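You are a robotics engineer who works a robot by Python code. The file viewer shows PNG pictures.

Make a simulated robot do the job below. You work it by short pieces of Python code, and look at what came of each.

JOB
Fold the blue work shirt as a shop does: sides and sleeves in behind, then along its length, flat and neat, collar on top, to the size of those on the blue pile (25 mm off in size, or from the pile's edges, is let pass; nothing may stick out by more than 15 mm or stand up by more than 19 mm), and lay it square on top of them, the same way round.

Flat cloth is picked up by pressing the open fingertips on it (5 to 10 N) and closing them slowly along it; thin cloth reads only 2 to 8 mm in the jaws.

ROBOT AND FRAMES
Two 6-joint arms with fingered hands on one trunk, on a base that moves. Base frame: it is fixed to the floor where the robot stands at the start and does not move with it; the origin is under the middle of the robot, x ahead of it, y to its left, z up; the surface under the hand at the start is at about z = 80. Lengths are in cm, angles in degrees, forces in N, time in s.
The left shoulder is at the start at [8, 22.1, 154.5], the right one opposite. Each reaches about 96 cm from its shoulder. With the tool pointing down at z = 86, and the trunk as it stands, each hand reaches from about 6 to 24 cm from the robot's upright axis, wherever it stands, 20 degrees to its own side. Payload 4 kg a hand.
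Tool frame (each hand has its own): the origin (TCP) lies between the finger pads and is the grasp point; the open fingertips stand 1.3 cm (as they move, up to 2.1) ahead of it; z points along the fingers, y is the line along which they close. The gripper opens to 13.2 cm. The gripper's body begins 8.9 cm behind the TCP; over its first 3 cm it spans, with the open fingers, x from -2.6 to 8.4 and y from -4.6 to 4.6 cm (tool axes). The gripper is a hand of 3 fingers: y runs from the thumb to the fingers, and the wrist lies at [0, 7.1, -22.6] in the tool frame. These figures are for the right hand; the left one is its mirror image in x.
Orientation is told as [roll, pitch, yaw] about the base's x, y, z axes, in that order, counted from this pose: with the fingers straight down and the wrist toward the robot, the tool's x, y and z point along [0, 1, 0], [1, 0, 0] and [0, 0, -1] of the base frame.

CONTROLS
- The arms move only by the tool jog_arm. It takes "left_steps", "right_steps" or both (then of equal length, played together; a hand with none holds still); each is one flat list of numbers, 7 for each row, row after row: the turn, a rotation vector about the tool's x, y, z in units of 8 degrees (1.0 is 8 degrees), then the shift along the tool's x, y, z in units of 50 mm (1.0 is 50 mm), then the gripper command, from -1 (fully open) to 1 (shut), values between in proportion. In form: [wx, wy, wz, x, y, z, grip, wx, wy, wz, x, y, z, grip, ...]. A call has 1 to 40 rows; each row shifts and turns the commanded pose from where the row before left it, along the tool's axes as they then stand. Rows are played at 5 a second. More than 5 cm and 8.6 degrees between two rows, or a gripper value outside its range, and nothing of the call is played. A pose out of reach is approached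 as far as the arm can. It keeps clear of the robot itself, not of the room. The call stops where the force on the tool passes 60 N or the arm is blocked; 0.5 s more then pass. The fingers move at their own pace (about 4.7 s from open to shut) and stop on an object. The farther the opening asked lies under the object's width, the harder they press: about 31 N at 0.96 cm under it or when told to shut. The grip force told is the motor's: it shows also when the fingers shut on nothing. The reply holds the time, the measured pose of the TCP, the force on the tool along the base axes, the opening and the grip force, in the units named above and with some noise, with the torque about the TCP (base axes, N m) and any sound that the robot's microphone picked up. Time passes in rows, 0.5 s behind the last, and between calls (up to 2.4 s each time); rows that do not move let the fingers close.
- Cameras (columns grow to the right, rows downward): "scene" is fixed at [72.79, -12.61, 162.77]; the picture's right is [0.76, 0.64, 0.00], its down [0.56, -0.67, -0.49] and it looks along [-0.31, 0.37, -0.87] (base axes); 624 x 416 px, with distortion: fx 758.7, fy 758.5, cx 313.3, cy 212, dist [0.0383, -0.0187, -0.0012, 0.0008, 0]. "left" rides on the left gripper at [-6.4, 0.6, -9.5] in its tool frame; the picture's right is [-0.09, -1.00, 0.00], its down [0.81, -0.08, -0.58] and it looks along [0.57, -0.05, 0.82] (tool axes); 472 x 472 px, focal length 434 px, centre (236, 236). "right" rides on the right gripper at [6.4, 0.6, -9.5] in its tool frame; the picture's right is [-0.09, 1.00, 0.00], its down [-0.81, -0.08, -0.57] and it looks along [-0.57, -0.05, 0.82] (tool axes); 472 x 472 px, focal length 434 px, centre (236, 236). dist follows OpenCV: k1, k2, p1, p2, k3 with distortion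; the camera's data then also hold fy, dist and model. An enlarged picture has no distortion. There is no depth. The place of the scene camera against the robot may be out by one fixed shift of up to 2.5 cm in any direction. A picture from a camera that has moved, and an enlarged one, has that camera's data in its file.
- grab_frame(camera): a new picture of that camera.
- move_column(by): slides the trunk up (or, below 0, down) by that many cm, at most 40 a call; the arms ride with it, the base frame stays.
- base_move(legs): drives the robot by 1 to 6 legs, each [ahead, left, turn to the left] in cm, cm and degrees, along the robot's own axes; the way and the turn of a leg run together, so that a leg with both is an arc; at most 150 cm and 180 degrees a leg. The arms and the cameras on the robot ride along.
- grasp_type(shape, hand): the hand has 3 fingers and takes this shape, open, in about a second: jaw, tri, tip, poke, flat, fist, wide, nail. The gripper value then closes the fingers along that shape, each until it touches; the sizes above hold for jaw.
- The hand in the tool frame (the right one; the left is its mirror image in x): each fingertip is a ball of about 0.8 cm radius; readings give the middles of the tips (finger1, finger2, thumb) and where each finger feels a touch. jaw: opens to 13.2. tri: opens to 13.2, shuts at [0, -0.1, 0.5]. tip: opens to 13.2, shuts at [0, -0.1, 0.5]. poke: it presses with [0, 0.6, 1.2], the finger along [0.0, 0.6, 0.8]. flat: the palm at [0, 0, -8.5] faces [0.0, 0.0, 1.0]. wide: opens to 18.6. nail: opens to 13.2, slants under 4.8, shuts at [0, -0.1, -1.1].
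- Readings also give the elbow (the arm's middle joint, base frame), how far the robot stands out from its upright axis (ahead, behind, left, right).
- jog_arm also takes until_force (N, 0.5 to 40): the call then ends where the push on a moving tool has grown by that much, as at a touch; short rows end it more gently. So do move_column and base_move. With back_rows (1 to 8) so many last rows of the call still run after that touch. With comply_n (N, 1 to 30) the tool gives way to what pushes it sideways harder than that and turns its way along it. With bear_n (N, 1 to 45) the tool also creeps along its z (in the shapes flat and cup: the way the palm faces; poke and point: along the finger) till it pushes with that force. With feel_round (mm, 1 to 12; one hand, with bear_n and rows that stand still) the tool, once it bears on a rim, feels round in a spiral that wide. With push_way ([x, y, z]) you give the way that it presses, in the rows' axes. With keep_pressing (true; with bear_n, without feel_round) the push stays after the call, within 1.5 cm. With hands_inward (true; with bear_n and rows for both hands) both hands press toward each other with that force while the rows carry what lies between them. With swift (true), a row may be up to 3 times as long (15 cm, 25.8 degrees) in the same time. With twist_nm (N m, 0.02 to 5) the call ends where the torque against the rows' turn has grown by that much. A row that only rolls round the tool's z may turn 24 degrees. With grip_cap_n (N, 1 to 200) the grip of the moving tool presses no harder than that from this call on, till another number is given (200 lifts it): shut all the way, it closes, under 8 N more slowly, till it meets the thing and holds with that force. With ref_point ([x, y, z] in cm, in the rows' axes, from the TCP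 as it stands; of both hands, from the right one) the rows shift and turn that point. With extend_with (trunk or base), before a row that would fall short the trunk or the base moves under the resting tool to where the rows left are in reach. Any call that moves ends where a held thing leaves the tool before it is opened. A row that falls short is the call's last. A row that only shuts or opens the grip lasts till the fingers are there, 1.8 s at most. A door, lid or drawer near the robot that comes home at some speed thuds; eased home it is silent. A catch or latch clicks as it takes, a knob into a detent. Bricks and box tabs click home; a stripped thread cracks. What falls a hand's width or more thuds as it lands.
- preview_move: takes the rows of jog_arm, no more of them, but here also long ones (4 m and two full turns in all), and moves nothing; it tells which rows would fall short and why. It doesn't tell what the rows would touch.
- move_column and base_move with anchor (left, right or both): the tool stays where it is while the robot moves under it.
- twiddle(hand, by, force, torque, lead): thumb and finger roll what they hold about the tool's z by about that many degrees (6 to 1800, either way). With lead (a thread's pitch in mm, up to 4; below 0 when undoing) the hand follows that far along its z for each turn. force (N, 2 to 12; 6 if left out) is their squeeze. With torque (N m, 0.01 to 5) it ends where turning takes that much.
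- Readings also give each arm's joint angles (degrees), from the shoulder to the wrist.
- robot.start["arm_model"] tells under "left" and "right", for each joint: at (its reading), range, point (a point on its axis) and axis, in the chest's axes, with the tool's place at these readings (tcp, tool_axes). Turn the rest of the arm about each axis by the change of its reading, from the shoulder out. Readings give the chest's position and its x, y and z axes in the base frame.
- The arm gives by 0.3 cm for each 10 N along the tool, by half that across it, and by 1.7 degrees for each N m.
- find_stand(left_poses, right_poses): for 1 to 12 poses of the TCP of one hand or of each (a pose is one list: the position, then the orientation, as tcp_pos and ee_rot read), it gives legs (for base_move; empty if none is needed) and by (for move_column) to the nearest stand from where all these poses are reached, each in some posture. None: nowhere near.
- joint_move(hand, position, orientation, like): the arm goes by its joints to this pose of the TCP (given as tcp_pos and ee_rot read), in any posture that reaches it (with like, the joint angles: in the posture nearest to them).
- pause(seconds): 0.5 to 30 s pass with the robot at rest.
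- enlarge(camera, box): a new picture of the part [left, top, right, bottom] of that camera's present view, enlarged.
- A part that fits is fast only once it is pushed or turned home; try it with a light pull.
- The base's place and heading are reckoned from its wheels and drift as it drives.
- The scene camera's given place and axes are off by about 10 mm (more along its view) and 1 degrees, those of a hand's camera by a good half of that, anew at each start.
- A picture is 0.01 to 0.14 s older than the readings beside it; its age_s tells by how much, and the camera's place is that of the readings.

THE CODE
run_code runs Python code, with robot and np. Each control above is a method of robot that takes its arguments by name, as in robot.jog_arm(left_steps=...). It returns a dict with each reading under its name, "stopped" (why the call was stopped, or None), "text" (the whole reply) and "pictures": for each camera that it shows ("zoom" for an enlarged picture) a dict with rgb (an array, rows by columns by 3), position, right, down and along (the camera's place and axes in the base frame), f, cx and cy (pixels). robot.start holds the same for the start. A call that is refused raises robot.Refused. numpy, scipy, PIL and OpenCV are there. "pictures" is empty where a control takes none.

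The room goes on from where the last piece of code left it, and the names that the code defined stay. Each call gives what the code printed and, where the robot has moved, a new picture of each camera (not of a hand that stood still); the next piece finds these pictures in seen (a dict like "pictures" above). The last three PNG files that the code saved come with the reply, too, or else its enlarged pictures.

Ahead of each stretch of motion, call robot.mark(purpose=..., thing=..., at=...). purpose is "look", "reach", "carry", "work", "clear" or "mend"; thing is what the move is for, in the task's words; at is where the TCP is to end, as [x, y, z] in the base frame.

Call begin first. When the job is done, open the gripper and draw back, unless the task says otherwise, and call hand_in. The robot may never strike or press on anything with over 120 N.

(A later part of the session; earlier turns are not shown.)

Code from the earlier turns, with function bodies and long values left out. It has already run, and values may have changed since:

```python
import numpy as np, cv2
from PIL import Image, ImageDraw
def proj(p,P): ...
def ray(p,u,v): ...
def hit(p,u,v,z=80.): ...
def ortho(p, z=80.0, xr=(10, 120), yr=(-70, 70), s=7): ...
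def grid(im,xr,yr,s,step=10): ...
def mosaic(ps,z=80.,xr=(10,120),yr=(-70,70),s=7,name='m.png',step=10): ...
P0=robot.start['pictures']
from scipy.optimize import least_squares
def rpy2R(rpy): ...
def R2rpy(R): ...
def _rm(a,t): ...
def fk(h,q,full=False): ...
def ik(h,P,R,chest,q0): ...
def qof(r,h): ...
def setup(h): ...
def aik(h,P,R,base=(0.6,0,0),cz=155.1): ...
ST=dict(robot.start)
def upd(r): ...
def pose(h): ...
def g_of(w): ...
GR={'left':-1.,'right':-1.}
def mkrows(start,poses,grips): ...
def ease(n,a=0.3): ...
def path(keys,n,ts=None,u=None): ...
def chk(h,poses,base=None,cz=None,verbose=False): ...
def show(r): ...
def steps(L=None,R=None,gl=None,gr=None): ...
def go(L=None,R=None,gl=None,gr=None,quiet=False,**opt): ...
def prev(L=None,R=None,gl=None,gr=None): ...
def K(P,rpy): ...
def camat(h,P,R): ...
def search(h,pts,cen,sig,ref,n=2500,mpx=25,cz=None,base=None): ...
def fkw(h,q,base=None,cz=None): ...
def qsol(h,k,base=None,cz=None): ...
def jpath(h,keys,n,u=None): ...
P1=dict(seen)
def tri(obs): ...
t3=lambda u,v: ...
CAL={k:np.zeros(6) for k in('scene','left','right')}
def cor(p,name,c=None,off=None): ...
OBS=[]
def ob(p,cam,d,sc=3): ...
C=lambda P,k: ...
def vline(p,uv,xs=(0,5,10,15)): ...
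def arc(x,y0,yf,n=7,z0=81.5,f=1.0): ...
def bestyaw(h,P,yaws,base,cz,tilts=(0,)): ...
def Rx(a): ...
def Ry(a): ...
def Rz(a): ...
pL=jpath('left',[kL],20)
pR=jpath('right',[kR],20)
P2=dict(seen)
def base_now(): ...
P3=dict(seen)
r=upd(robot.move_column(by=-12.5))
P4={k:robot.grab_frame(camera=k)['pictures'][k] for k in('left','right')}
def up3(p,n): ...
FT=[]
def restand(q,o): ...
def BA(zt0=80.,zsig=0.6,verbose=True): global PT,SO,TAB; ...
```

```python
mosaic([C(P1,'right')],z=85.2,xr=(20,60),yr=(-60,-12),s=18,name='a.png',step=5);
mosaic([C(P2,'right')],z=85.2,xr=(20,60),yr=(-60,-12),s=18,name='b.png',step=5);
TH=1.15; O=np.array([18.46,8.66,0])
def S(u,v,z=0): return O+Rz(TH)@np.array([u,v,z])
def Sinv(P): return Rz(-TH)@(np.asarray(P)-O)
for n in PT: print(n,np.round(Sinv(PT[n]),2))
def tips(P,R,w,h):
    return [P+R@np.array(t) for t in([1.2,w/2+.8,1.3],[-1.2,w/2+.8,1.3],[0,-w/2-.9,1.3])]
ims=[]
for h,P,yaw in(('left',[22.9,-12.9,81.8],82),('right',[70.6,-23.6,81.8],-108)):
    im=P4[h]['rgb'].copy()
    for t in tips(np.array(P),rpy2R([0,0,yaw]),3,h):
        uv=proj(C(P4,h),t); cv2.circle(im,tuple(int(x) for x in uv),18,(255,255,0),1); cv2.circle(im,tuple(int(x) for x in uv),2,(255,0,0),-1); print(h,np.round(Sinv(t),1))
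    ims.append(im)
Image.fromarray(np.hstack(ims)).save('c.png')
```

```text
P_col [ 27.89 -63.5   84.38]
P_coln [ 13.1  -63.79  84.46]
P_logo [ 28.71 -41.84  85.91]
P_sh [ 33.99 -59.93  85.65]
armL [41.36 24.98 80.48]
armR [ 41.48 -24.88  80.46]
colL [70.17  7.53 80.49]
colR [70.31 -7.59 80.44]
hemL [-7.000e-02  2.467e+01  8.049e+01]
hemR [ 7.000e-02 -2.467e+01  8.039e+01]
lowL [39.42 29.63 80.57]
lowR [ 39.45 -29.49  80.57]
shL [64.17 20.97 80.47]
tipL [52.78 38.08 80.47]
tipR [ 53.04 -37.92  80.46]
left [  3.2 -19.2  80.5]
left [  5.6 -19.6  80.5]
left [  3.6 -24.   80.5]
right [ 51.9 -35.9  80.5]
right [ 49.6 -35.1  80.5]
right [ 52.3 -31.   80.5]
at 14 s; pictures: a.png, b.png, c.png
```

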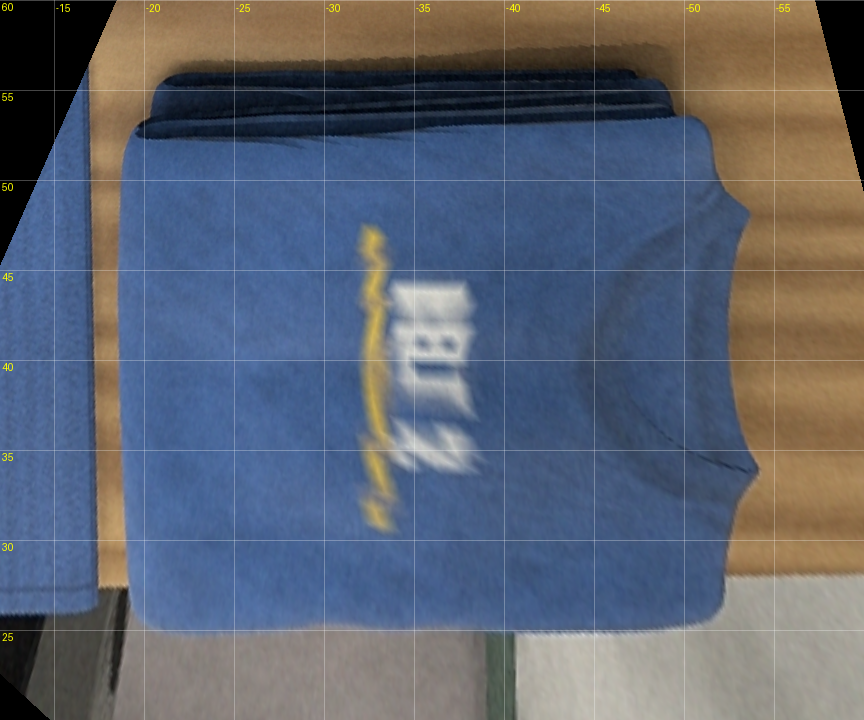

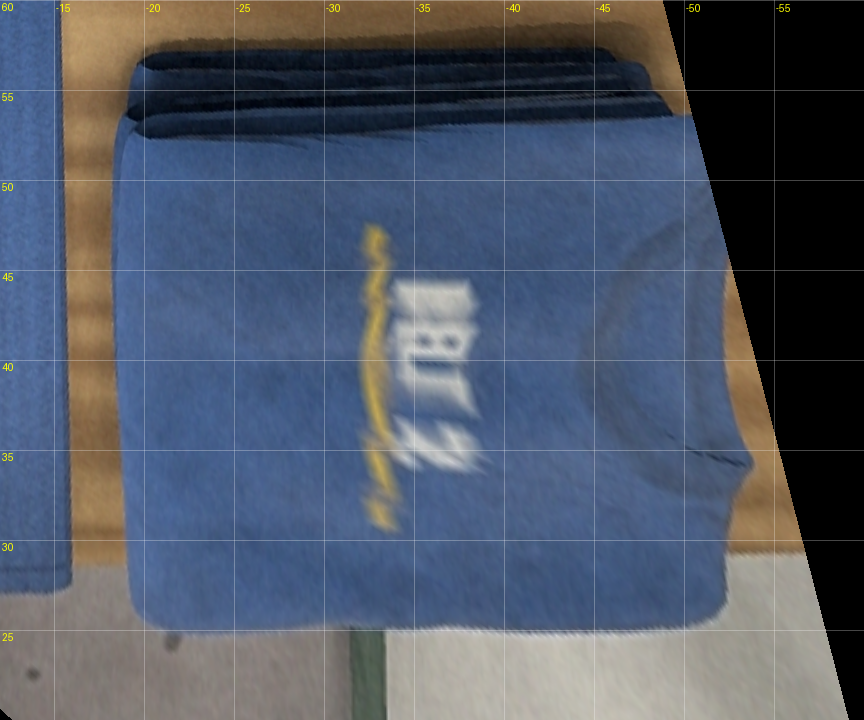

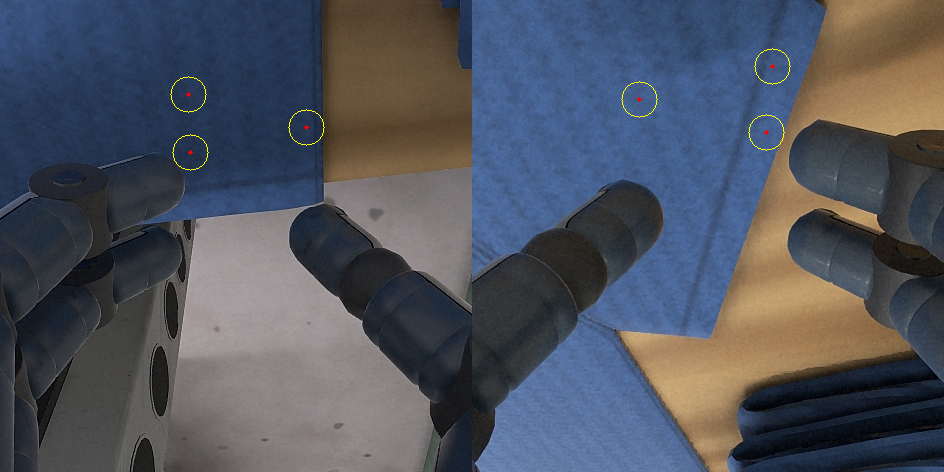

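```python
gL0=K([22.5,-12.9,82.4],[0,0,82]); gR0=K([70.5,-23.7,82.4],[0,0,-108])
robot.mark(purpose='reach',thing='right hem corner and right sleeve of the blue work shirt',at=[70.5,-23.7,81.6])
r=go(path([pose('left'),gL0],6),path([pose('right'),gR0],6))
def pinch(shiftL,shiftR,w0=3.0,F=6,nstill=5,nclose=8):
    kw={}
    for h,sh in(('left',shiftL),('right',shiftR)):
        if sh is None: continue
        rows=[]
        for i in range(nstill): rows+=[0,0,0,0,0,0,g_of(w0)]
        for i in range(nclose): rows+=[0,0,0,0,sh/nclose/5,0,g_of(w0*(1-(i+1)/nclose))]
        for i in range(3): rows+=[0,0,0,0,0,0,1]
        kw[h+'_steps']=rows; GR[h]=1.
    r=upd(robot.jog_arm(**kw,bear_n=F)); show(r); return r
robot.mark(purpose='work',thing='right hem corner and right sleeve of the blue work shirt',at=[70.9,-22.3,81.6])
r=pinch(1.4,-1.4); print(r['text'])
```

```text
t=15.5 stop=None
 l p=[22.46, -12.88, 82.32] rot=[0.1, 0.0, 81.8] F=[-1.1, -0.7, 1.1] w=2.92 gf=0.0 q=[-78.2, 1.1, 0.0, 95.7, 15.0, -59.4, 156.4]
 r p=[70.48, -23.7, 82.33] rot=[0.1, -0.4, -107.7] F=[-0.4, -0.1, 0.9] w=2.96 gf=0.0 q=[19.4, 29.9, 0.0, 55.8, 39.6, -87.4, 86.0] 
 base [7.25, 10.16, 0.1] chest [7.53, 10.0, 142.06]
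t=18.8 stop=stopped in row 14 (left hand): the held thing left the tool; the commanded pose is now the measured one
 l p=[22.58, -11.72, 81.52] rot=[0.1, 0.2, 81.8] F=[-1.8, -2.1, 6.8] w=0.0 gf=0.0 q=[-77.6, -0.7, 0.0, 96.3, 15.7, -58.2, 155.3]
 r p=[70.9, -22.61, 81.17] rot=[0.1, -0.4, -107.7] F=[-0.2, -0.2, 2.4] w=0.36 gf=30.4 q=[18.3, 30.7, 0.0, 52.5, 39.8, -84.7, 85.3] 
 base [7.25, 10.16, 0.1] chest [7.48, 10.03, 142.06]
clock: 18.8
left_tcp_pos: [22.58, -11.72, 81.52]
left_ee_rot: [0.1, 0.2, 81.8]
left_wrist_force: [-1.8, -2.1, 6.8]
left_moment: [0.17, -0.13, -0.01]
left_gripper_width: 0.0
left_grip_force: 0.0
left_shape: jaw
left_fingertips: [[-1.15, 0.39, 0.35], [1.21, 0.38, 0.36], [0.02, -0.33, 0.18]]
left_joint angles: [-77.6, -0.7, 0.0, 96.3, 15.7, -58.2, 155.3]
left_elbow: [15.9, 29.0, 104.5]
right_tcp_pos: [70.9, -22.61, 81.17]
right_ee_rot: [0.1, -0.4, -107.7]
right_wrist_force: [-0.2, -0.2, 2.4]
right_moment: [0.09, 0.02, 0.0]
right_gripper_width: 0.36
right_grip_force: 30.4
right_shape: jaw
right_fingertips: [[1.19, 0.31, 0.05], [-1.25, 0.25, 0.17], [-0.04, 0.2, -0.34]]
right_joint angles: [18.3, 30.7, 0.0, 52.5, 39.8, -84.7, 85.3]
right_elbow: [36.7, -18.8, 111.8]
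left joints allow a turn about the tool's z of: [100.0, -10.0]
right joints allow a turn about the tool's z of: [70.0, -40.0]
trunk travel left (down, up): [-67.3, 16.7]
robot x, y, heading: [7.25, 10.16, 0.1]
stands out: [72.0, 29.0, 30.0, 46.0]
chest position: [7.48, 10.03, 142.06]
chest axes: [[1.0, 0.0059, -0.0015], [-0.0059, 1.0, 0.001], [0.0016, -0.001, 1.0]]
stopped in row 14 (left hand): the held thing left the tool; the commanded pose is now the measured one
at 19 s; pictures: scene, right, left
```

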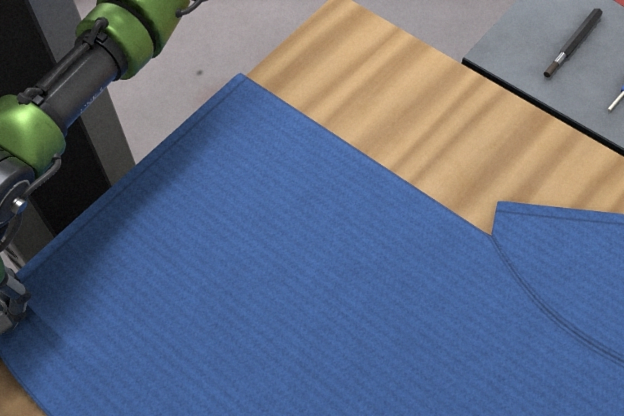

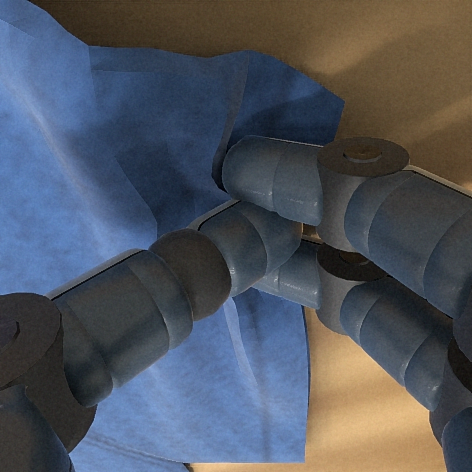

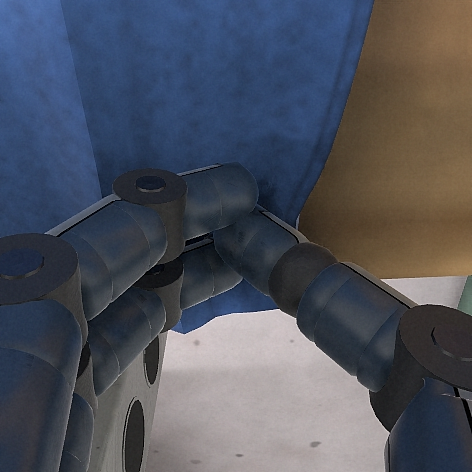

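```python
P5=dict(seen)
def zoom(cam,box,name,sc=2):
    p=robot.enlarge(camera=cam,box=box)['pictures']['zoom']; im=p['rgb']
    im2=(255*(im/255.)**0.75).astype(np.uint8)
    Image.fromarray(im2).resize((im.shape[1]*sc,im.shape[0]*sc),Image.BICUBIC).save(name); return p
zoom('left',[110,110,370,370],'a.png'); zoom('right',[130,40,390,300],'b.png'); zoom('scene',[0,240,200,416],'c.png');
```

```text
at 19 s; pictures: a.png, b.png, c.png
```

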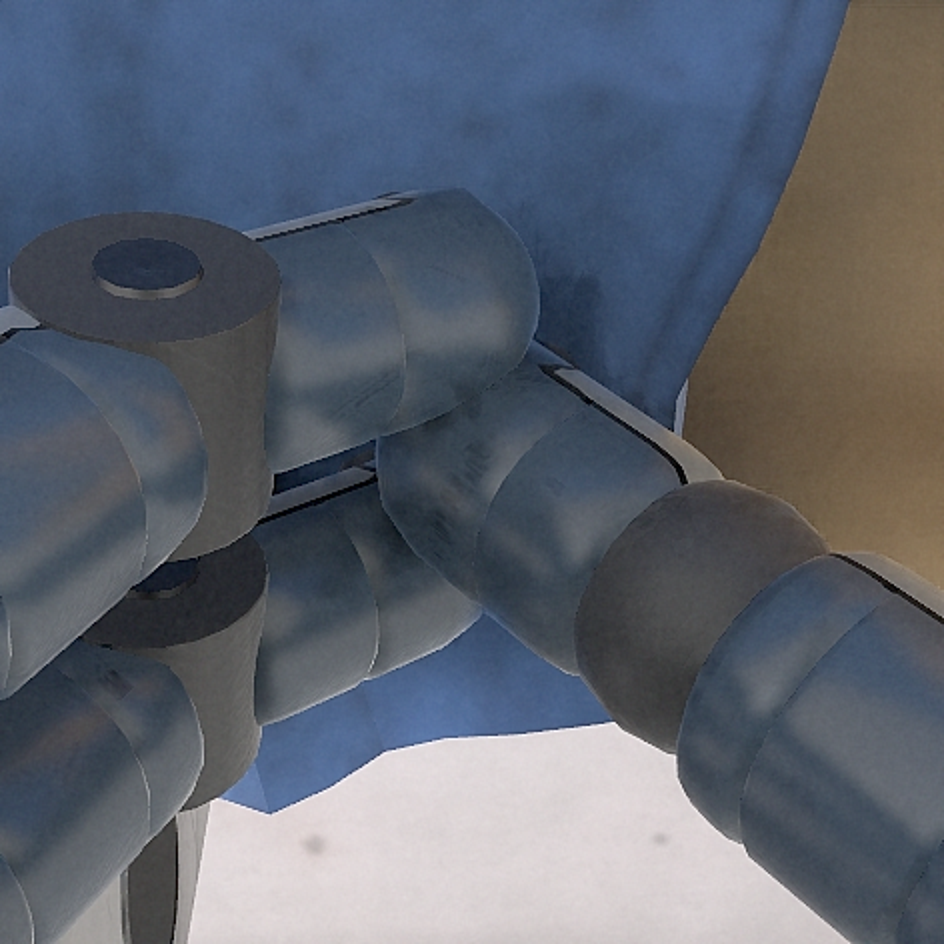

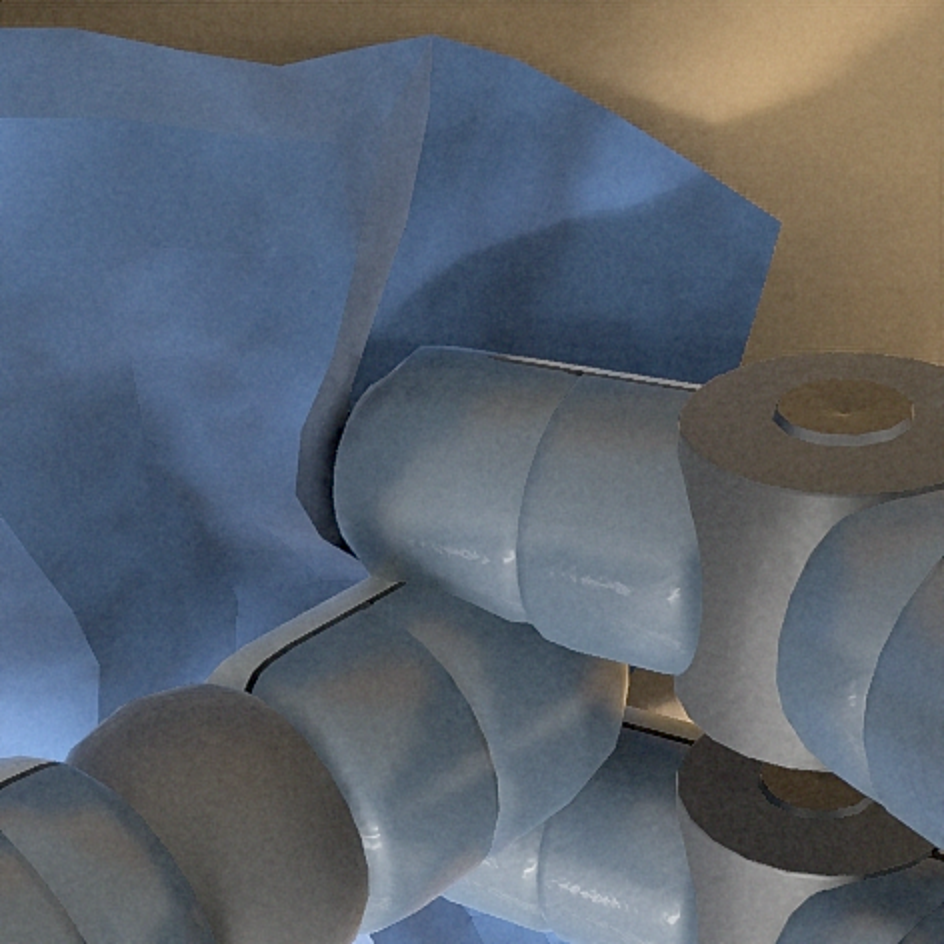

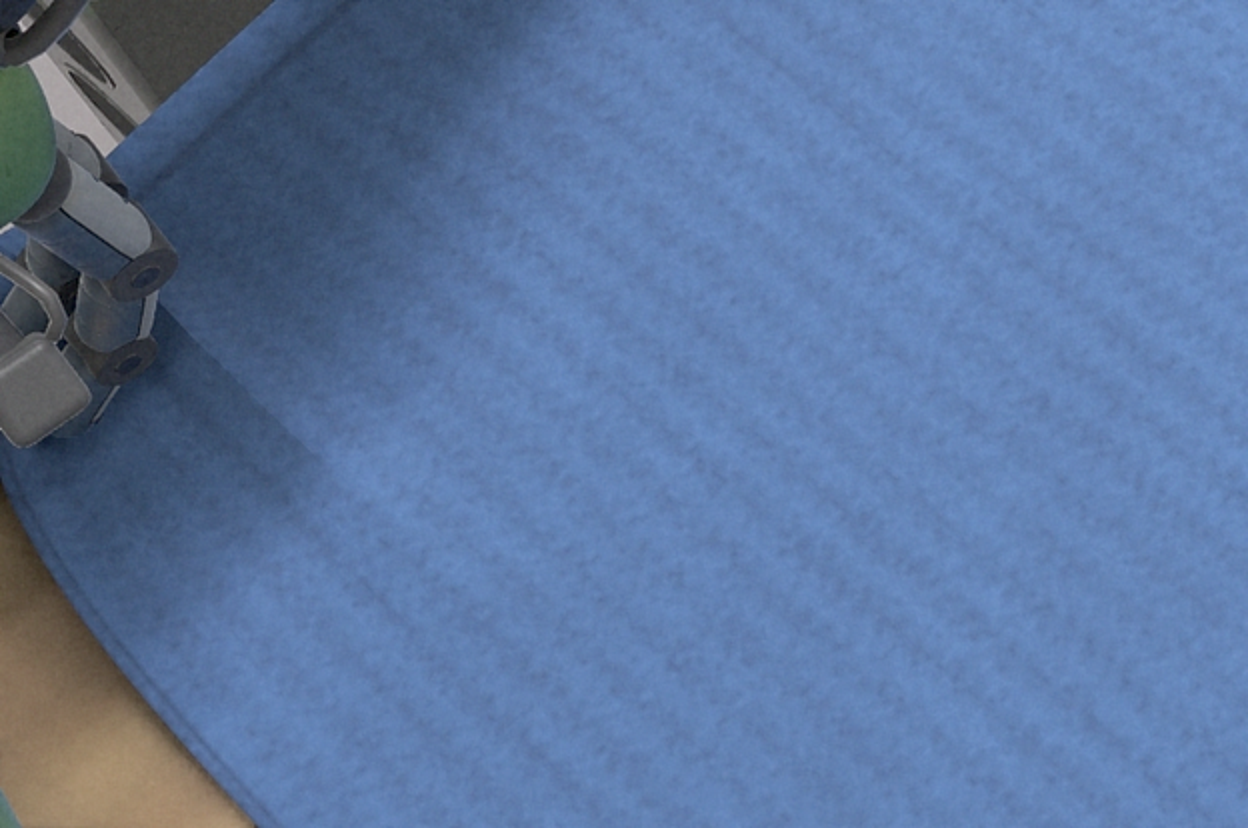

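```python
mosaic([C(P5,'left')],z=80.5,xr=(14,34),yr=(-22,-2),s=36,name='a.png',step=2);
mosaic([C(P5,'right')],z=80.5,xr=(54,80),yr=(-32,-10),s=32,name='b.png',step=2);
mosaic([C(P5,'scene')],z=80.5,xr=(14,50),yr=(-20,10),s=22,name='c.png',step=2);
```

```text
at 19 s; pictures: a.png, b.png, c.png
```

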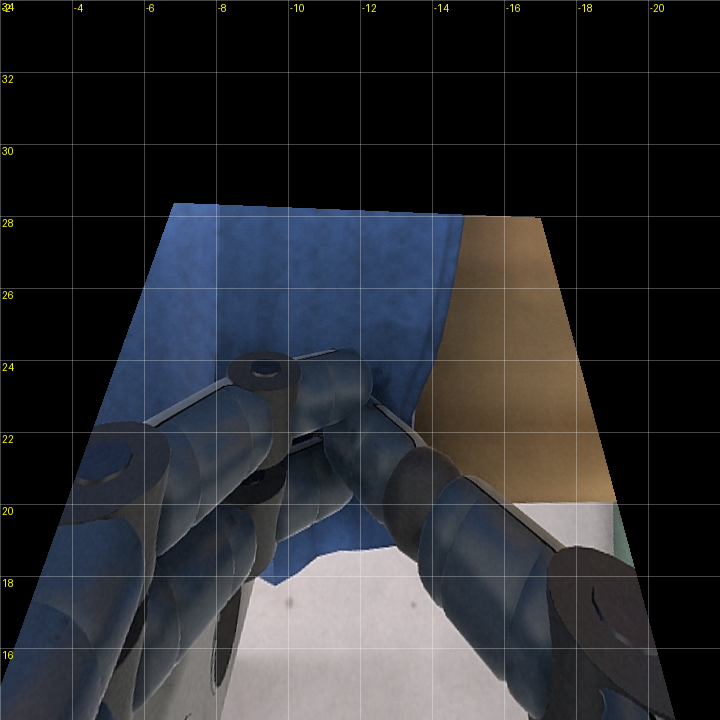

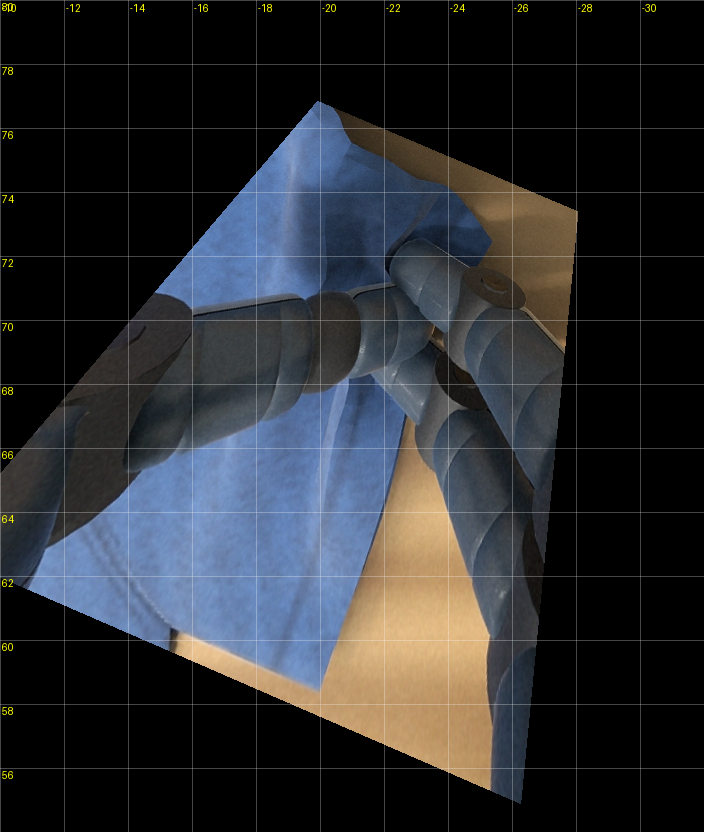

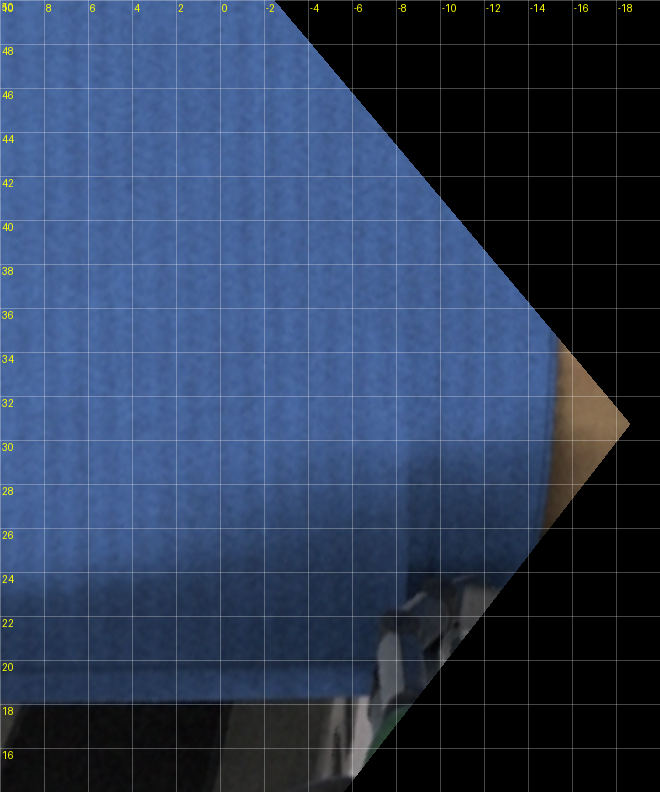

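```python
robot.mark(purpose='mend',thing='right hem corner of the blue work shirt',at=[22.8,-11.9,82.9])
P,R=pose('left')
ws=[0.5,1.0,1.5,2.0,2.5,3.0,3.0,3.2,3.7,4.2,4.7,5.0]
ys=[-.25,-.5,-.75,-1.0,-1.2,-1.35,-1.35,-1.3,-1.0,-.7,-.4,-.2]
zs=[0,0,0,0,0,0,0.5,1.1,1.4,1.4,1.4,1.4]
ps=[(P+R[:,1]*y+np.array([0,0,z-0.05]),R) for y,z in zip(ys,zs)]
r=go(ps,None,[g_of(w) for w in ws]); print(r['left_fingertips'],r['right_fingertips'])
```

```text
t=21.6 stop=None
 l p=[22.54, -11.84, 82.57] rot=[0.1, 0.0, 81.8] F=[-1.1, -1.3, 1.0] w=4.88 gf=0.1 q=[-77.7, -0.4, 0.0, 97.8, 15.3, -60.1, 156.1]
 r p=[70.91, -22.65, 81.19] rot=[0.2, -0.4, -107.7] F=[0.0, -0.5, 1.7] w=0.28 gf=30.8 q=[18.3, 30.7, 0.0, 52.6, 39.8, -84.7, 85.3] 
 base [7.25, 10.16, 0.1] chest [7.51, 10.03, 142.06]
[[-1.18, 3.15, 0.5], [1.17, 3.28, 0.55], [0.03, -3.38, 0.38]] [[1.16, 0.18, 0.12], [-1.25, 0.25, 0.17], [-0.04, 0.2, -0.34]]
at 22 s; pictures: scene, left
```

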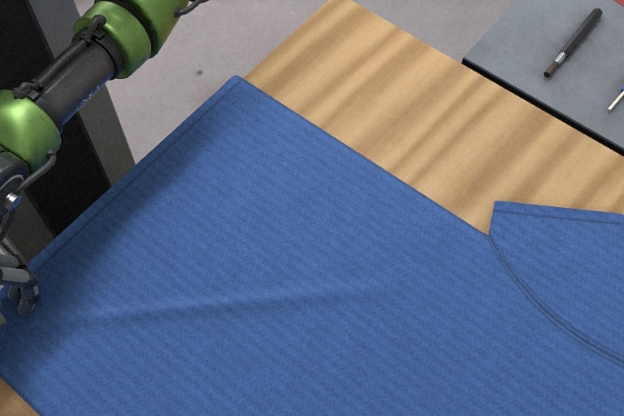

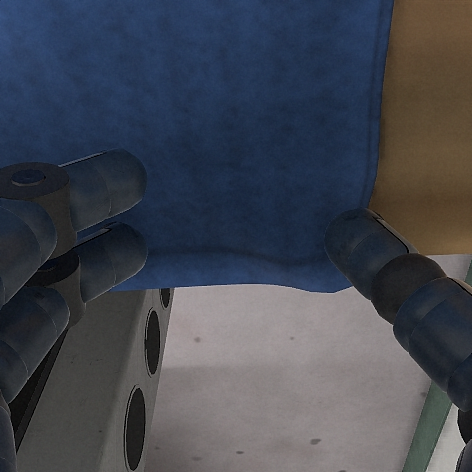

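```python
P6=dict(seen)
mosaic([C(P6,'left')],z=80.5,xr=(14,34),yr=(-22,-2),s=36,name='a.png',step=2);
mosaic([C(P6,'scene')],z=80.5,xr=(14,76),yr=(-20,50),s=14,name='c.png',step=5);
print(hit(C(P6,'scene'),235,75,80.5),hit(C(P6,'scene'),489,236,80.5),hit(C(P6,'scene'),495,201,80.5))
```

```text
[17.71768356 32.55120252 80.5       ] [59.20772858 34.11593155 80.5       ] [56.97957237 38.75074695 80.5       ]
at 22 s; pictures: a.png, c.png
```

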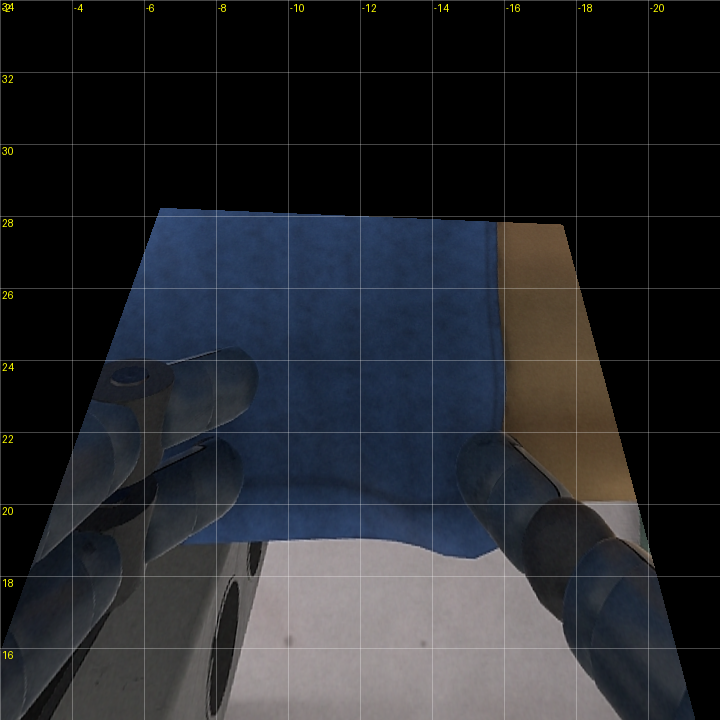

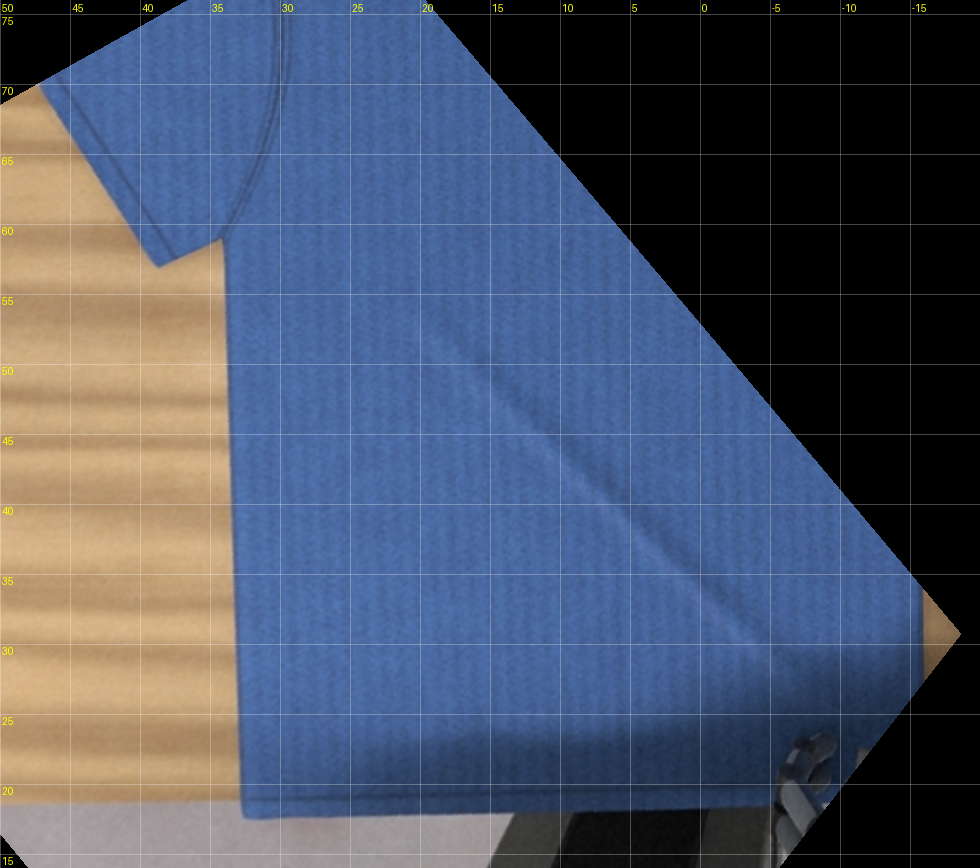

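```python
def closing(spec,F=8,nstill=4,n=9,tail=0):
    """spec: {hand:(w0,w1,shift_y)}"""
    kw={}
    for h,(w0,w1,sh) in spec.items():
        rows=[]
        for i in range(nstill): rows+=[0,0,0,0,0,0,g_of(w0)]
        for i in range(n): rows+=[0,0,0,0,sh/n/5,0,g_of(w0+(w1-w0)*(i+1)/n)]
        for i in range(tail): rows+=[0,0,0,0,0,0,g_of(w1)]
        kw[h+'_steps']=rows; GR[h]=g_of(w1)
    r=upd(robot.jog_arm(**kw,bear_n=F)); show(r)
    for h in spec: print(r[h+'_fingertips'],r[h+'_moment'],[ (k,v) for k,v in r.items() if 'touch' in k])
    return r
print(ST['left_moment'])
robot.mark(purpose='mend',thing='right hem corner of the blue work shirt',at=[22.7,-10.9,81.6])
r=closing({'left':(5.0,2.2,0.9)},F=8,nstill=5,n=9)
```

```text
[0.26, -0.17, 0.0]
t=26.6 stop=None
 l p=[22.69, -11.1, 81.44] rot=[0.0, 0.1, 81.8] F=[-0.5, -1.0, 5.3] w=1.76 gf=0.7 q=[-77.3, -1.5, 0.0, 97.1, 15.8, -58.4, 155.0]
 r p=[70.9, -22.66, 81.22] rot=[0.2, -0.4, -107.7] F=[-0.2, -0.9, 2.5] w=0.1 gf=31.4 q=[18.3, 30.7, 0.0, 52.6, 39.8, -84.8, 85.3] 
 base [7.25, 10.16, 0.1] chest [7.49, 10.05, 142.07]
[[-1.16, 1.3, 0.36], [1.18, 1.22, 0.24], [-0.02, -1.25, 0.16]] [0.25, -0.15, -0.01] []
at 27 s; pictures: scene, left
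```

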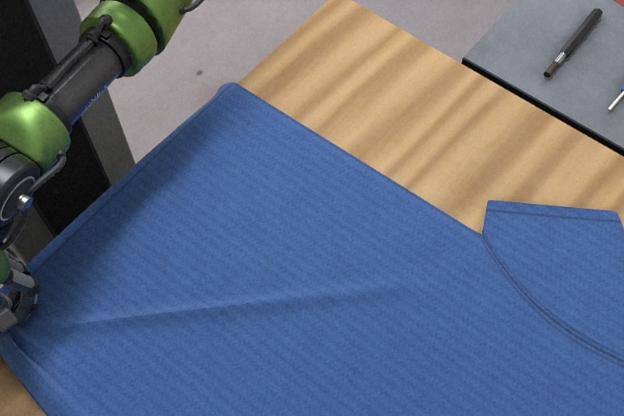

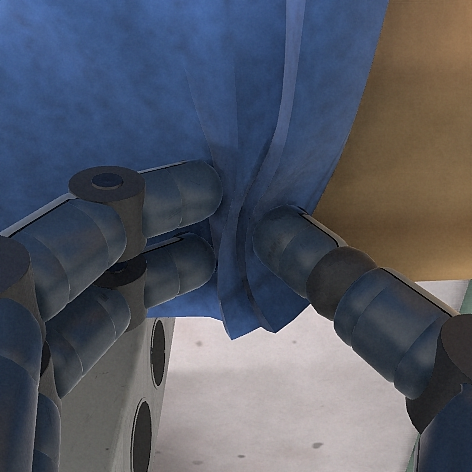

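```python
robot.mark(purpose='work',thing='right hem corner of the blue work shirt',at=[22.8,-10.5,81.5])
r=closing({'left':(1.8,0,0.7)},F=6,nstill=1,n=4,tail=3)
```

```text
t=28.4 stop=None
 l p=[22.79, -10.44, 81.36] rot=[-0.1, 0.1, 81.8] F=[-1.6, -1.7, 5.9] w=1.36 gf=30.6 q=[-76.9, -2.5, 0.0, 98.0, 16.1, -58.3, 154.5]
 r p=[70.9, -22.66, 81.22] rot=[0.2, -0.4, -107.7] F=[0.3, -0.7, 2.4] w=0.1 gf=31.0 q=[18.3, 30.7, 0.0, 52.5, 39.8, -84.7, 85.3] 
 base [7.25, 10.16, 0.1] chest [7.47, 10.03, 142.07]
[[-1.23, 0.91, 0.31], [1.18, 0.9, 0.16], [0.01, -0.97, 0.02]] [0.14, -0.15, -0.01] []
at 29 s; pictures: scene, left
```

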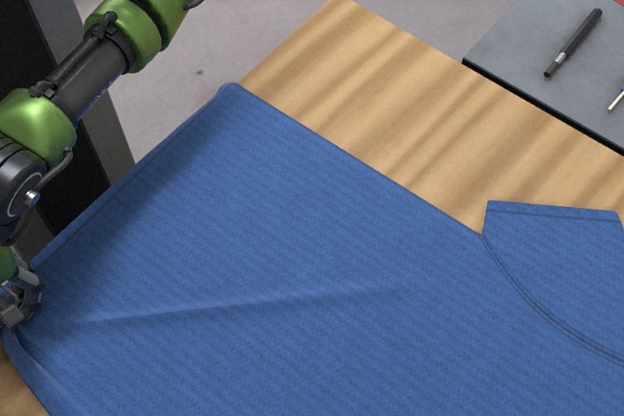

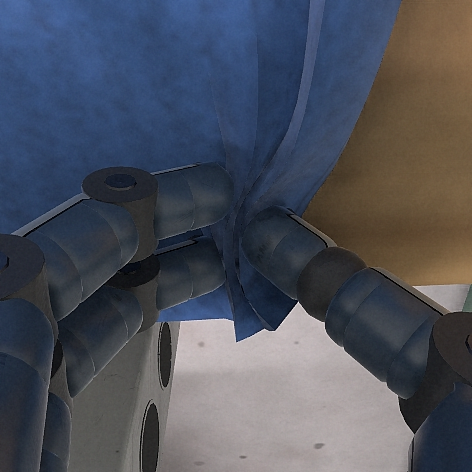

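```python
P7=dict(seen)
for uv in((230,82),(482,235),(488,201),(617,212)): print(np.round(hit(C(P7,'scene'),*uv,80.5),2))
robot.mark(purpose='work',thing='right side and sleeve of the blue work shirt',at=[70.9,-21.4,85.2])
PL,RL=pose('left');PR,RR=pose('right')
r=go(path([(PL,RL),(PL+[0,0.4,1.6],RL)],5),path([(PR,RR),(PR+[0,1.2,4.0],RR)],5))
print(r['right_fingertips'])
```

```text
[18.04 31.2  80.5 ]
[58.48 33.68 80.5 ]
[56.31 38.19 80.5 ]
[69.38 47.05 80.5 ]
t=29.7 stop=stopped in row 4 (right hand): the held thing left the tool; the commanded pose is now the measured one
 l p=[22.77, -10.05, 82.19] rot=[0.1, 0.0, 81.8] F=[-0.4, -0.9, 0.6] w=1.36 gf=30.9 q=[-76.8, -3.0, 0.0, 100.0, 15.9, -60.0, 154.9]
 r p=[70.92, -21.86, 83.84] rot=[0.2, -0.4, -107.7] F=[-0.3, -0.2, 0.1] w=0.08 gf=22.4 q=[17.5, 29.1, 0.0, 59.7, 39.6, -88.5, 89.4] 
 base [7.25, 10.16, 0.1] chest [7.54, 10.03, 142.06]
[[1.16, 0.18, 0.12], [-1.25, 0.2, 0.21], [-0.02, 0.16, -0.2]]
at 30 s; pictures: scene, right, left
```

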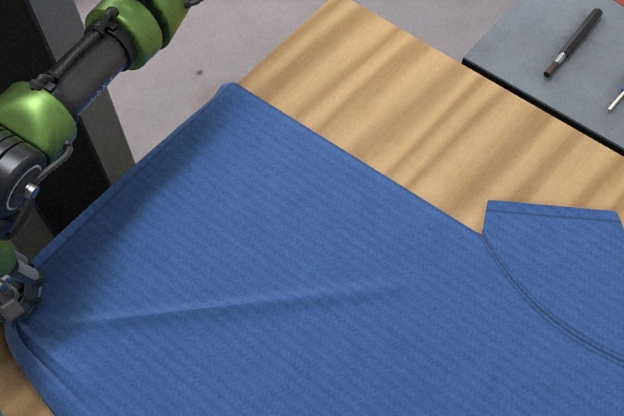

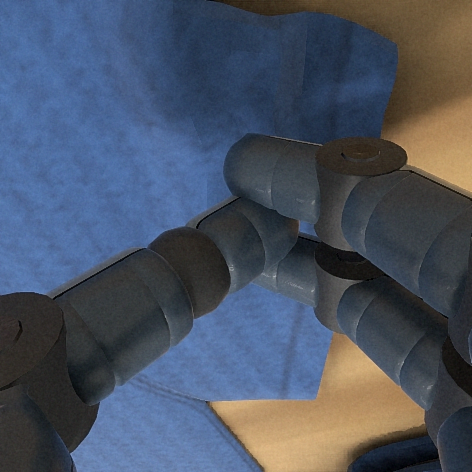

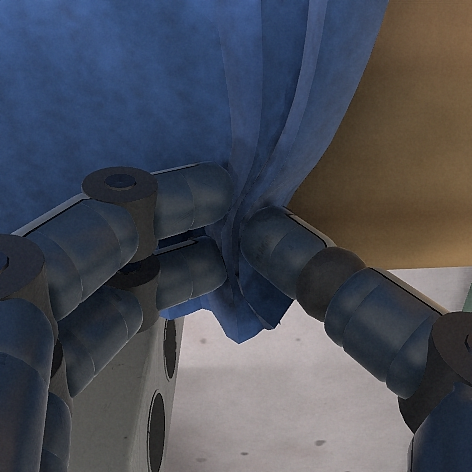

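```python
P8=dict(seen)
mosaic([C(P8,'right')],z=80.5,xr=(54,80),yr=(-32,-10),s=32,name='b.png',step=2);
```

```text
at 30 s; pictures: b.png
```

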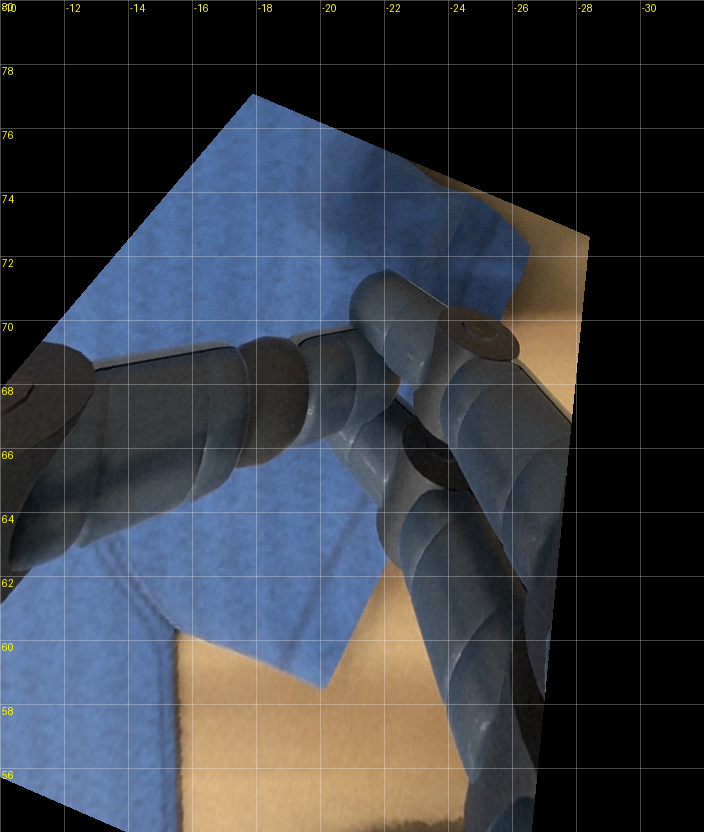

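```python
robot.mark(purpose='mend',thing='right sleeve of the blue work shirt',at=[70.8,-21.0,81.6])
PR,RR=pose('right'); k=K([70.7,-21.0,82.4],[0,0,-108])
ps=path([(PR,RR),(PR*0.5+k[0]*.5+[0,0,0.6],RR),k],11)
r=go(None,ps,gr=g_of(5.2))
r=closing({'right':(5.2,2.2,-0.7)},F=8,nstill=4,n=10)
```

```text
t=33.6 stop=None
 l p=[22.77, -10.06, 82.2] rot=[0.1, 0.0, 81.8] F=[-0.6, -1.1, 0.6] w=1.36 gf=31.5 q=[-76.8, -3.0, 0.0, 99.9, 15.9, -60.0, 154.9]
 r p=[70.69, -21.07, 82.42] rot=[0.1, -0.4, -107.7] F=[-0.4, 0.0, 0.1] w=5.12 gf=0.0 q=[16.8, 28.6, 0.0, 58.1, 39.7, -86.5, 88.7] 
 base [7.25, 10.16, 0.1] chest [7.54, 10.02, 142.06]
t=39.5 stop=None
 l p=[22.7, -10.02, 82.21] rot=[0.0, 0.0, 81.8] F=[-0.4, -0.8, 0.6] w=1.36 gf=31.1 q=[-76.7, -2.9, 0.0, 99.9, 16.0, -60.0, 154.8]
 r p=[71.01, -20.36, 81.39] rot=[0.2, 0.1, -107.8] F=[-1.8, -1.1, 11.1] w=1.38 gf=1.4 q=[16.2, 29.6, 0.0, 54.4, 40.3, -84.0, 87.4] 
 base [7.24, 10.16, 0.1] chest [7.35, 10.09, 142.08]
[[1.21, 1.08, 0.38], [-1.21, 1.1, 0.3], [0.03, -1.18, 0.15]] [0.06, 0.0, -0.01] []
at 40 s; pictures: scene, right
```

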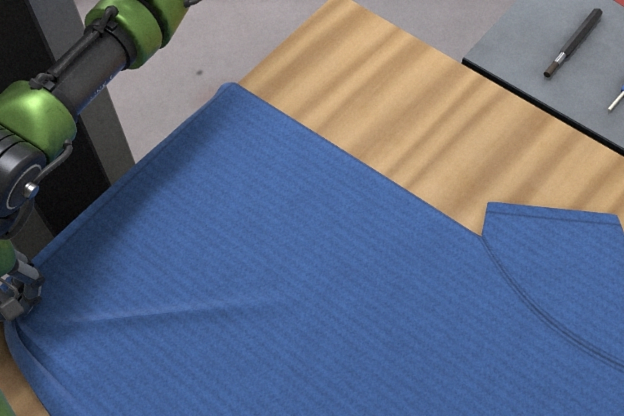

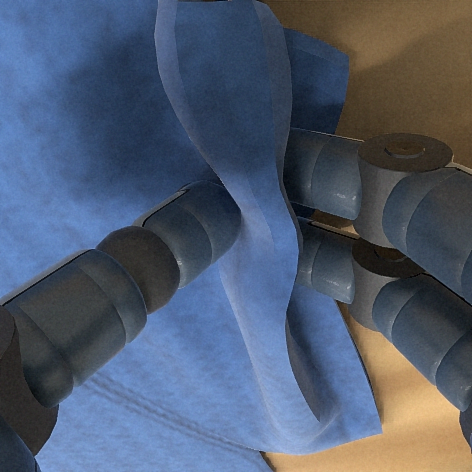

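```python
robot.mark(purpose='work',thing='right sleeve of the blue work shirt',at=[71.1,-20,81.4])
r=closing({'right':(1.4,0,-0.4)},F=6,nstill=0,n=3,tail=3)
P9={k:robot.grab_frame(camera=k)['pictures'][k] for k in('scene','right')}
mosaic([C(P9,'scene')],z=80.5,xr=(14,76),yr=(-20,50),s=14,name='c.png',step=5);
```

```text
t=41.0 stop=None
 l p=[22.74, -10.05, 82.21] rot=[0.1, 0.0, 81.8] F=[-0.5, -1.0, 0.7] w=1.36 gf=31.0 q=[-76.8, -2.9, 0.0, 99.9, 16.0, -60.0, 154.9]
 r p=[71.11, -20.0, 81.27] rot=[0.1, 0.1, -107.8] F=[-1.3, -1.5, 6.5] w=1.04 gf=30.9 q=[15.8, 29.5, 0.0, 54.5, 40.3, -83.8, 87.7] 
 base [7.25, 10.16, 0.1] chest [7.45, 10.04, 142.07]
[[1.26, 0.7, 0.17], [-1.28, 0.7, 0.24], [0.1, -0.75, 0.04]] [-0.04, -0.07, -0.03] []
at 41 s; pictures: scene, right, c.png
```

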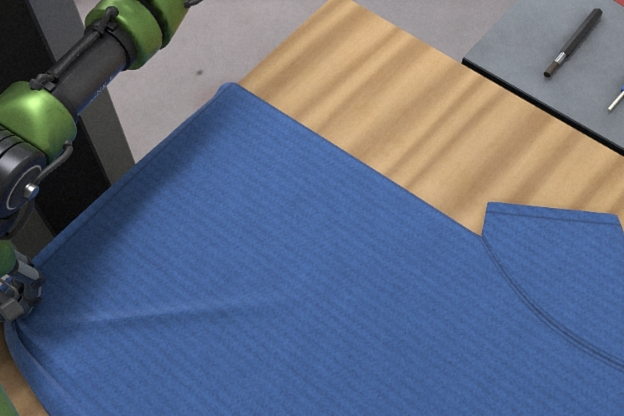

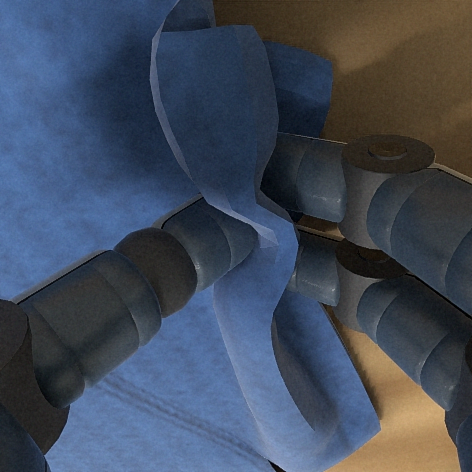

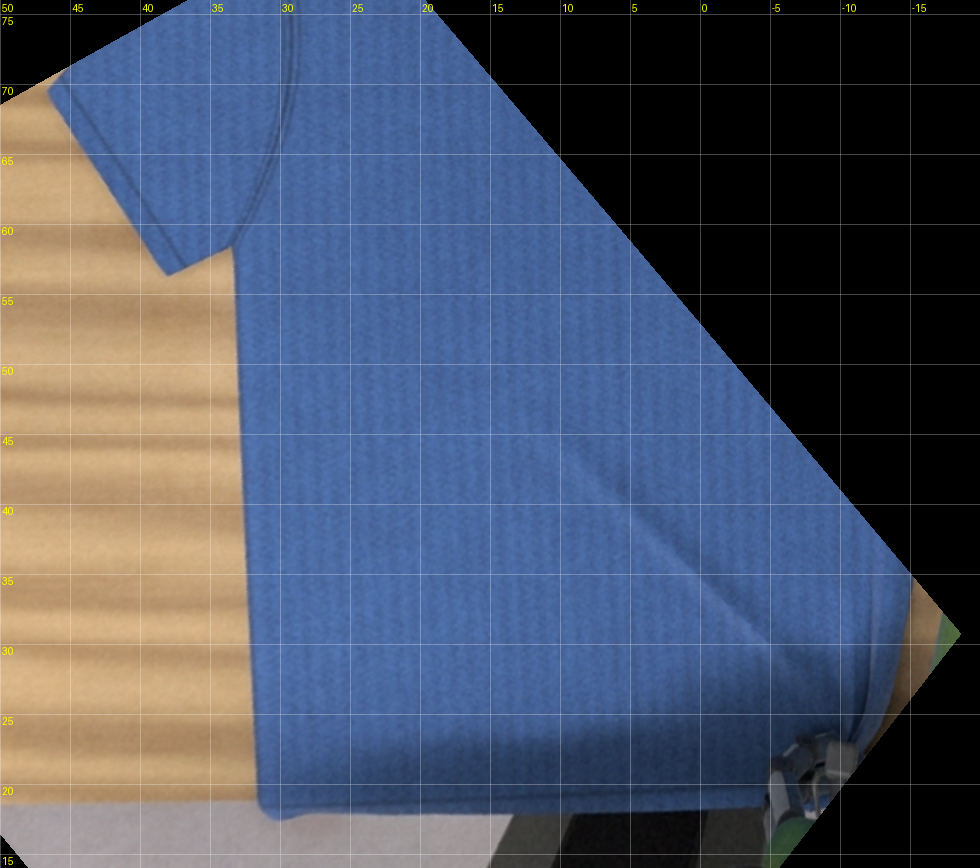

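```python
PL,RL=pose('left');PR,RR=pose('right')
def arcpath(P0_,P1_,yf,H,R0_,th,n,yaw=0,u=None,z_base=81.3,p=0.85):
    u=ease(n) if u is None else u; out=[]
    for t in u:
        a=np.pi*t; c=np.cos(a); s=np.sin(a)
        y=yf+(P0_[1]-yf)*c if c>0 else yf+(P1_[1]-yf)*(-c)
        z0=P0_[2] if c>0 else P1_[2]
        z=z0+(H-z0)*abs(s)**(1/p)
        x=P0_[0]+(P1_[0]-P0_[0])*(1-c)/2
        out.append((np.array([x,y,z]),Rx(th(t))@Rz(yaw*t)@R0_))
    return out
n=26
aL=arcpath(PL,np.array([22.5,-3.7,83.6]),-6.6,84.8,RL,lambda t:-45*min(1,t*1.3),n,yaw=6)
aR=arcpath(PR,np.array([70.1,8.6,83.2]),-5.1,95.2,RR,lambda t:-22*np.sin(np.pi*min(t*1.2,0.5+t*0.3)),n,yaw=12)
chk('left',aL[::4]+aL[-1:],verbose=True); chk('right',aR[::3]+aR[-1:],verbose=True)
prev(aL,aR);
```

```text
[ 22.7 -10.   82.3] [-0.  1. 82.] [-76.  -4. 101.  17. -60. 154.] 18.1
[22.7 -9.7 83.2] [-1.  8. 83.] [-75.  -8. 105.  21. -53. 151.] 21.4
[22.7 -8.4 84.3] [-2. 19. 83.] [-72. -16. 110.  30. -42. 142.] 29.8
[22.6 -6.6 84.8] [-3. 29. 84.] [-69. -23. 111.  50. -32. 123.] 35.5
[22.6 -5.1 84.6] [-3. 40. 85.] [-65. -28. 108.  85. -28.  87.] 38.4
[22.5 -4.  84.1] [-3. 45. 86.] [-62. -29. 105. 104. -31.  69.] 36.6
[22.5 -3.7 83.6] [-2. 45. 87.] [-62. -30. 105. 106. -31.  68.] 36.4
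[22.5 -3.7 83.6] [-2. 45. 87.] [-62. -30. 104. 106. -31.  68.] 36.4
[ 71.1 -20.   81.6] [   0.   -1. -108.] [ 15.  30.  55.  39. -84.  89.] 30.9
[ 71.1 -19.2  84.9] [   3.   -8. -107.] [ 11.  27.  66.  32. -88.  95.] 27.1
[ 71.  -16.2  89.9] [   5.  -16. -106.] [  5.  26.  76.  23. -94. 102.] 21.3
[ 70.8 -11.2  93.8] [   5.  -21. -104.] [ -3.  27.  81.  17. -98. 109.] 16.8
[70.6 -5.1 95.2] [   5.  -20. -103.] [ -9.  29.  81.  17. -99. 114.] 16.1
[70.4  0.5 94. ] [   3.  -18. -101.] [-13.  29.  78.  19. -95. 116.] 19.7
[70.2  5.1 90.6] [  3. -16. -99.] [-17.  30.  71.  20. -89. 117.] 26.5
[70.1  7.9 86.3] [  2. -14. -97.] [-19.  32.  61.  22. -81. 114.] 34.3
[70.1  8.6 83.5] [  1. -13. -96.] [-19.  33.  55.  25. -76. 111.] 39.1
[70.1  8.6 83.2] [  1. -13. -96.] [-19.  33.  55.  25. -75. 111.] 39.5
every row is in reach
left fingertips at the last pose, as now bent (base frame): [[23.8, -3.3, 82.7], [21.4, -3.2, 82.7], [22.5, -4.5, 84.2]]
right fingertips at the last pose, as now bent (base frame): [[71.3, 7.8, 82.9], [68.9, 8.1, 82.8], [70.3, 9.3, 82.7]]
at 41 s; pictures: scene
```

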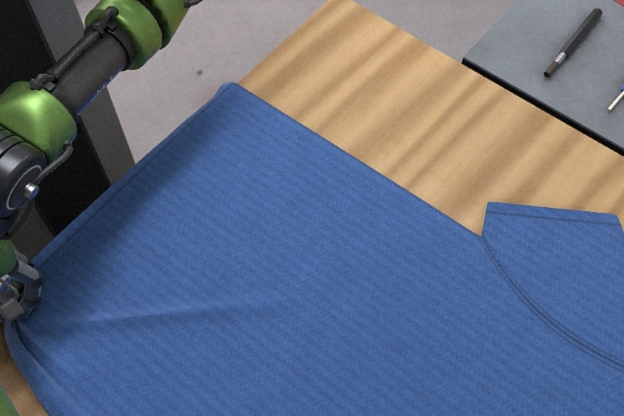

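```python
robot.mark(purpose='work',thing='right side and sleeve of the blue work shirt',at=[70.1,8.6,83.2])
r=go(aL[:17],aR[:17])
```

```text
t=45.7 stop=None
 l p=[22.62, -5.08, 84.53] rot=[-3.6, 39.6, 84.4] F=[-1.5, -0.7, 1.4] w=1.3 gf=30.8 q=[-66.2, -27.3, 0.0, 107.4, 86.5, -26.5, 85.8]
 r p=[70.42, 2.24, 92.79] rot=[2.9, -17.2, -100.0] F=[-1.6, -0.1, 0.5] w=1.02 gf=30.5 q=[-14.5, 29.1, 0.0, 76.3, 19.6, -92.9, 116.5] 
 base [7.25, 10.16, 0.1] chest [7.51, 10.21, 142.06]
at 46 s; pictures: scene, right, left
```

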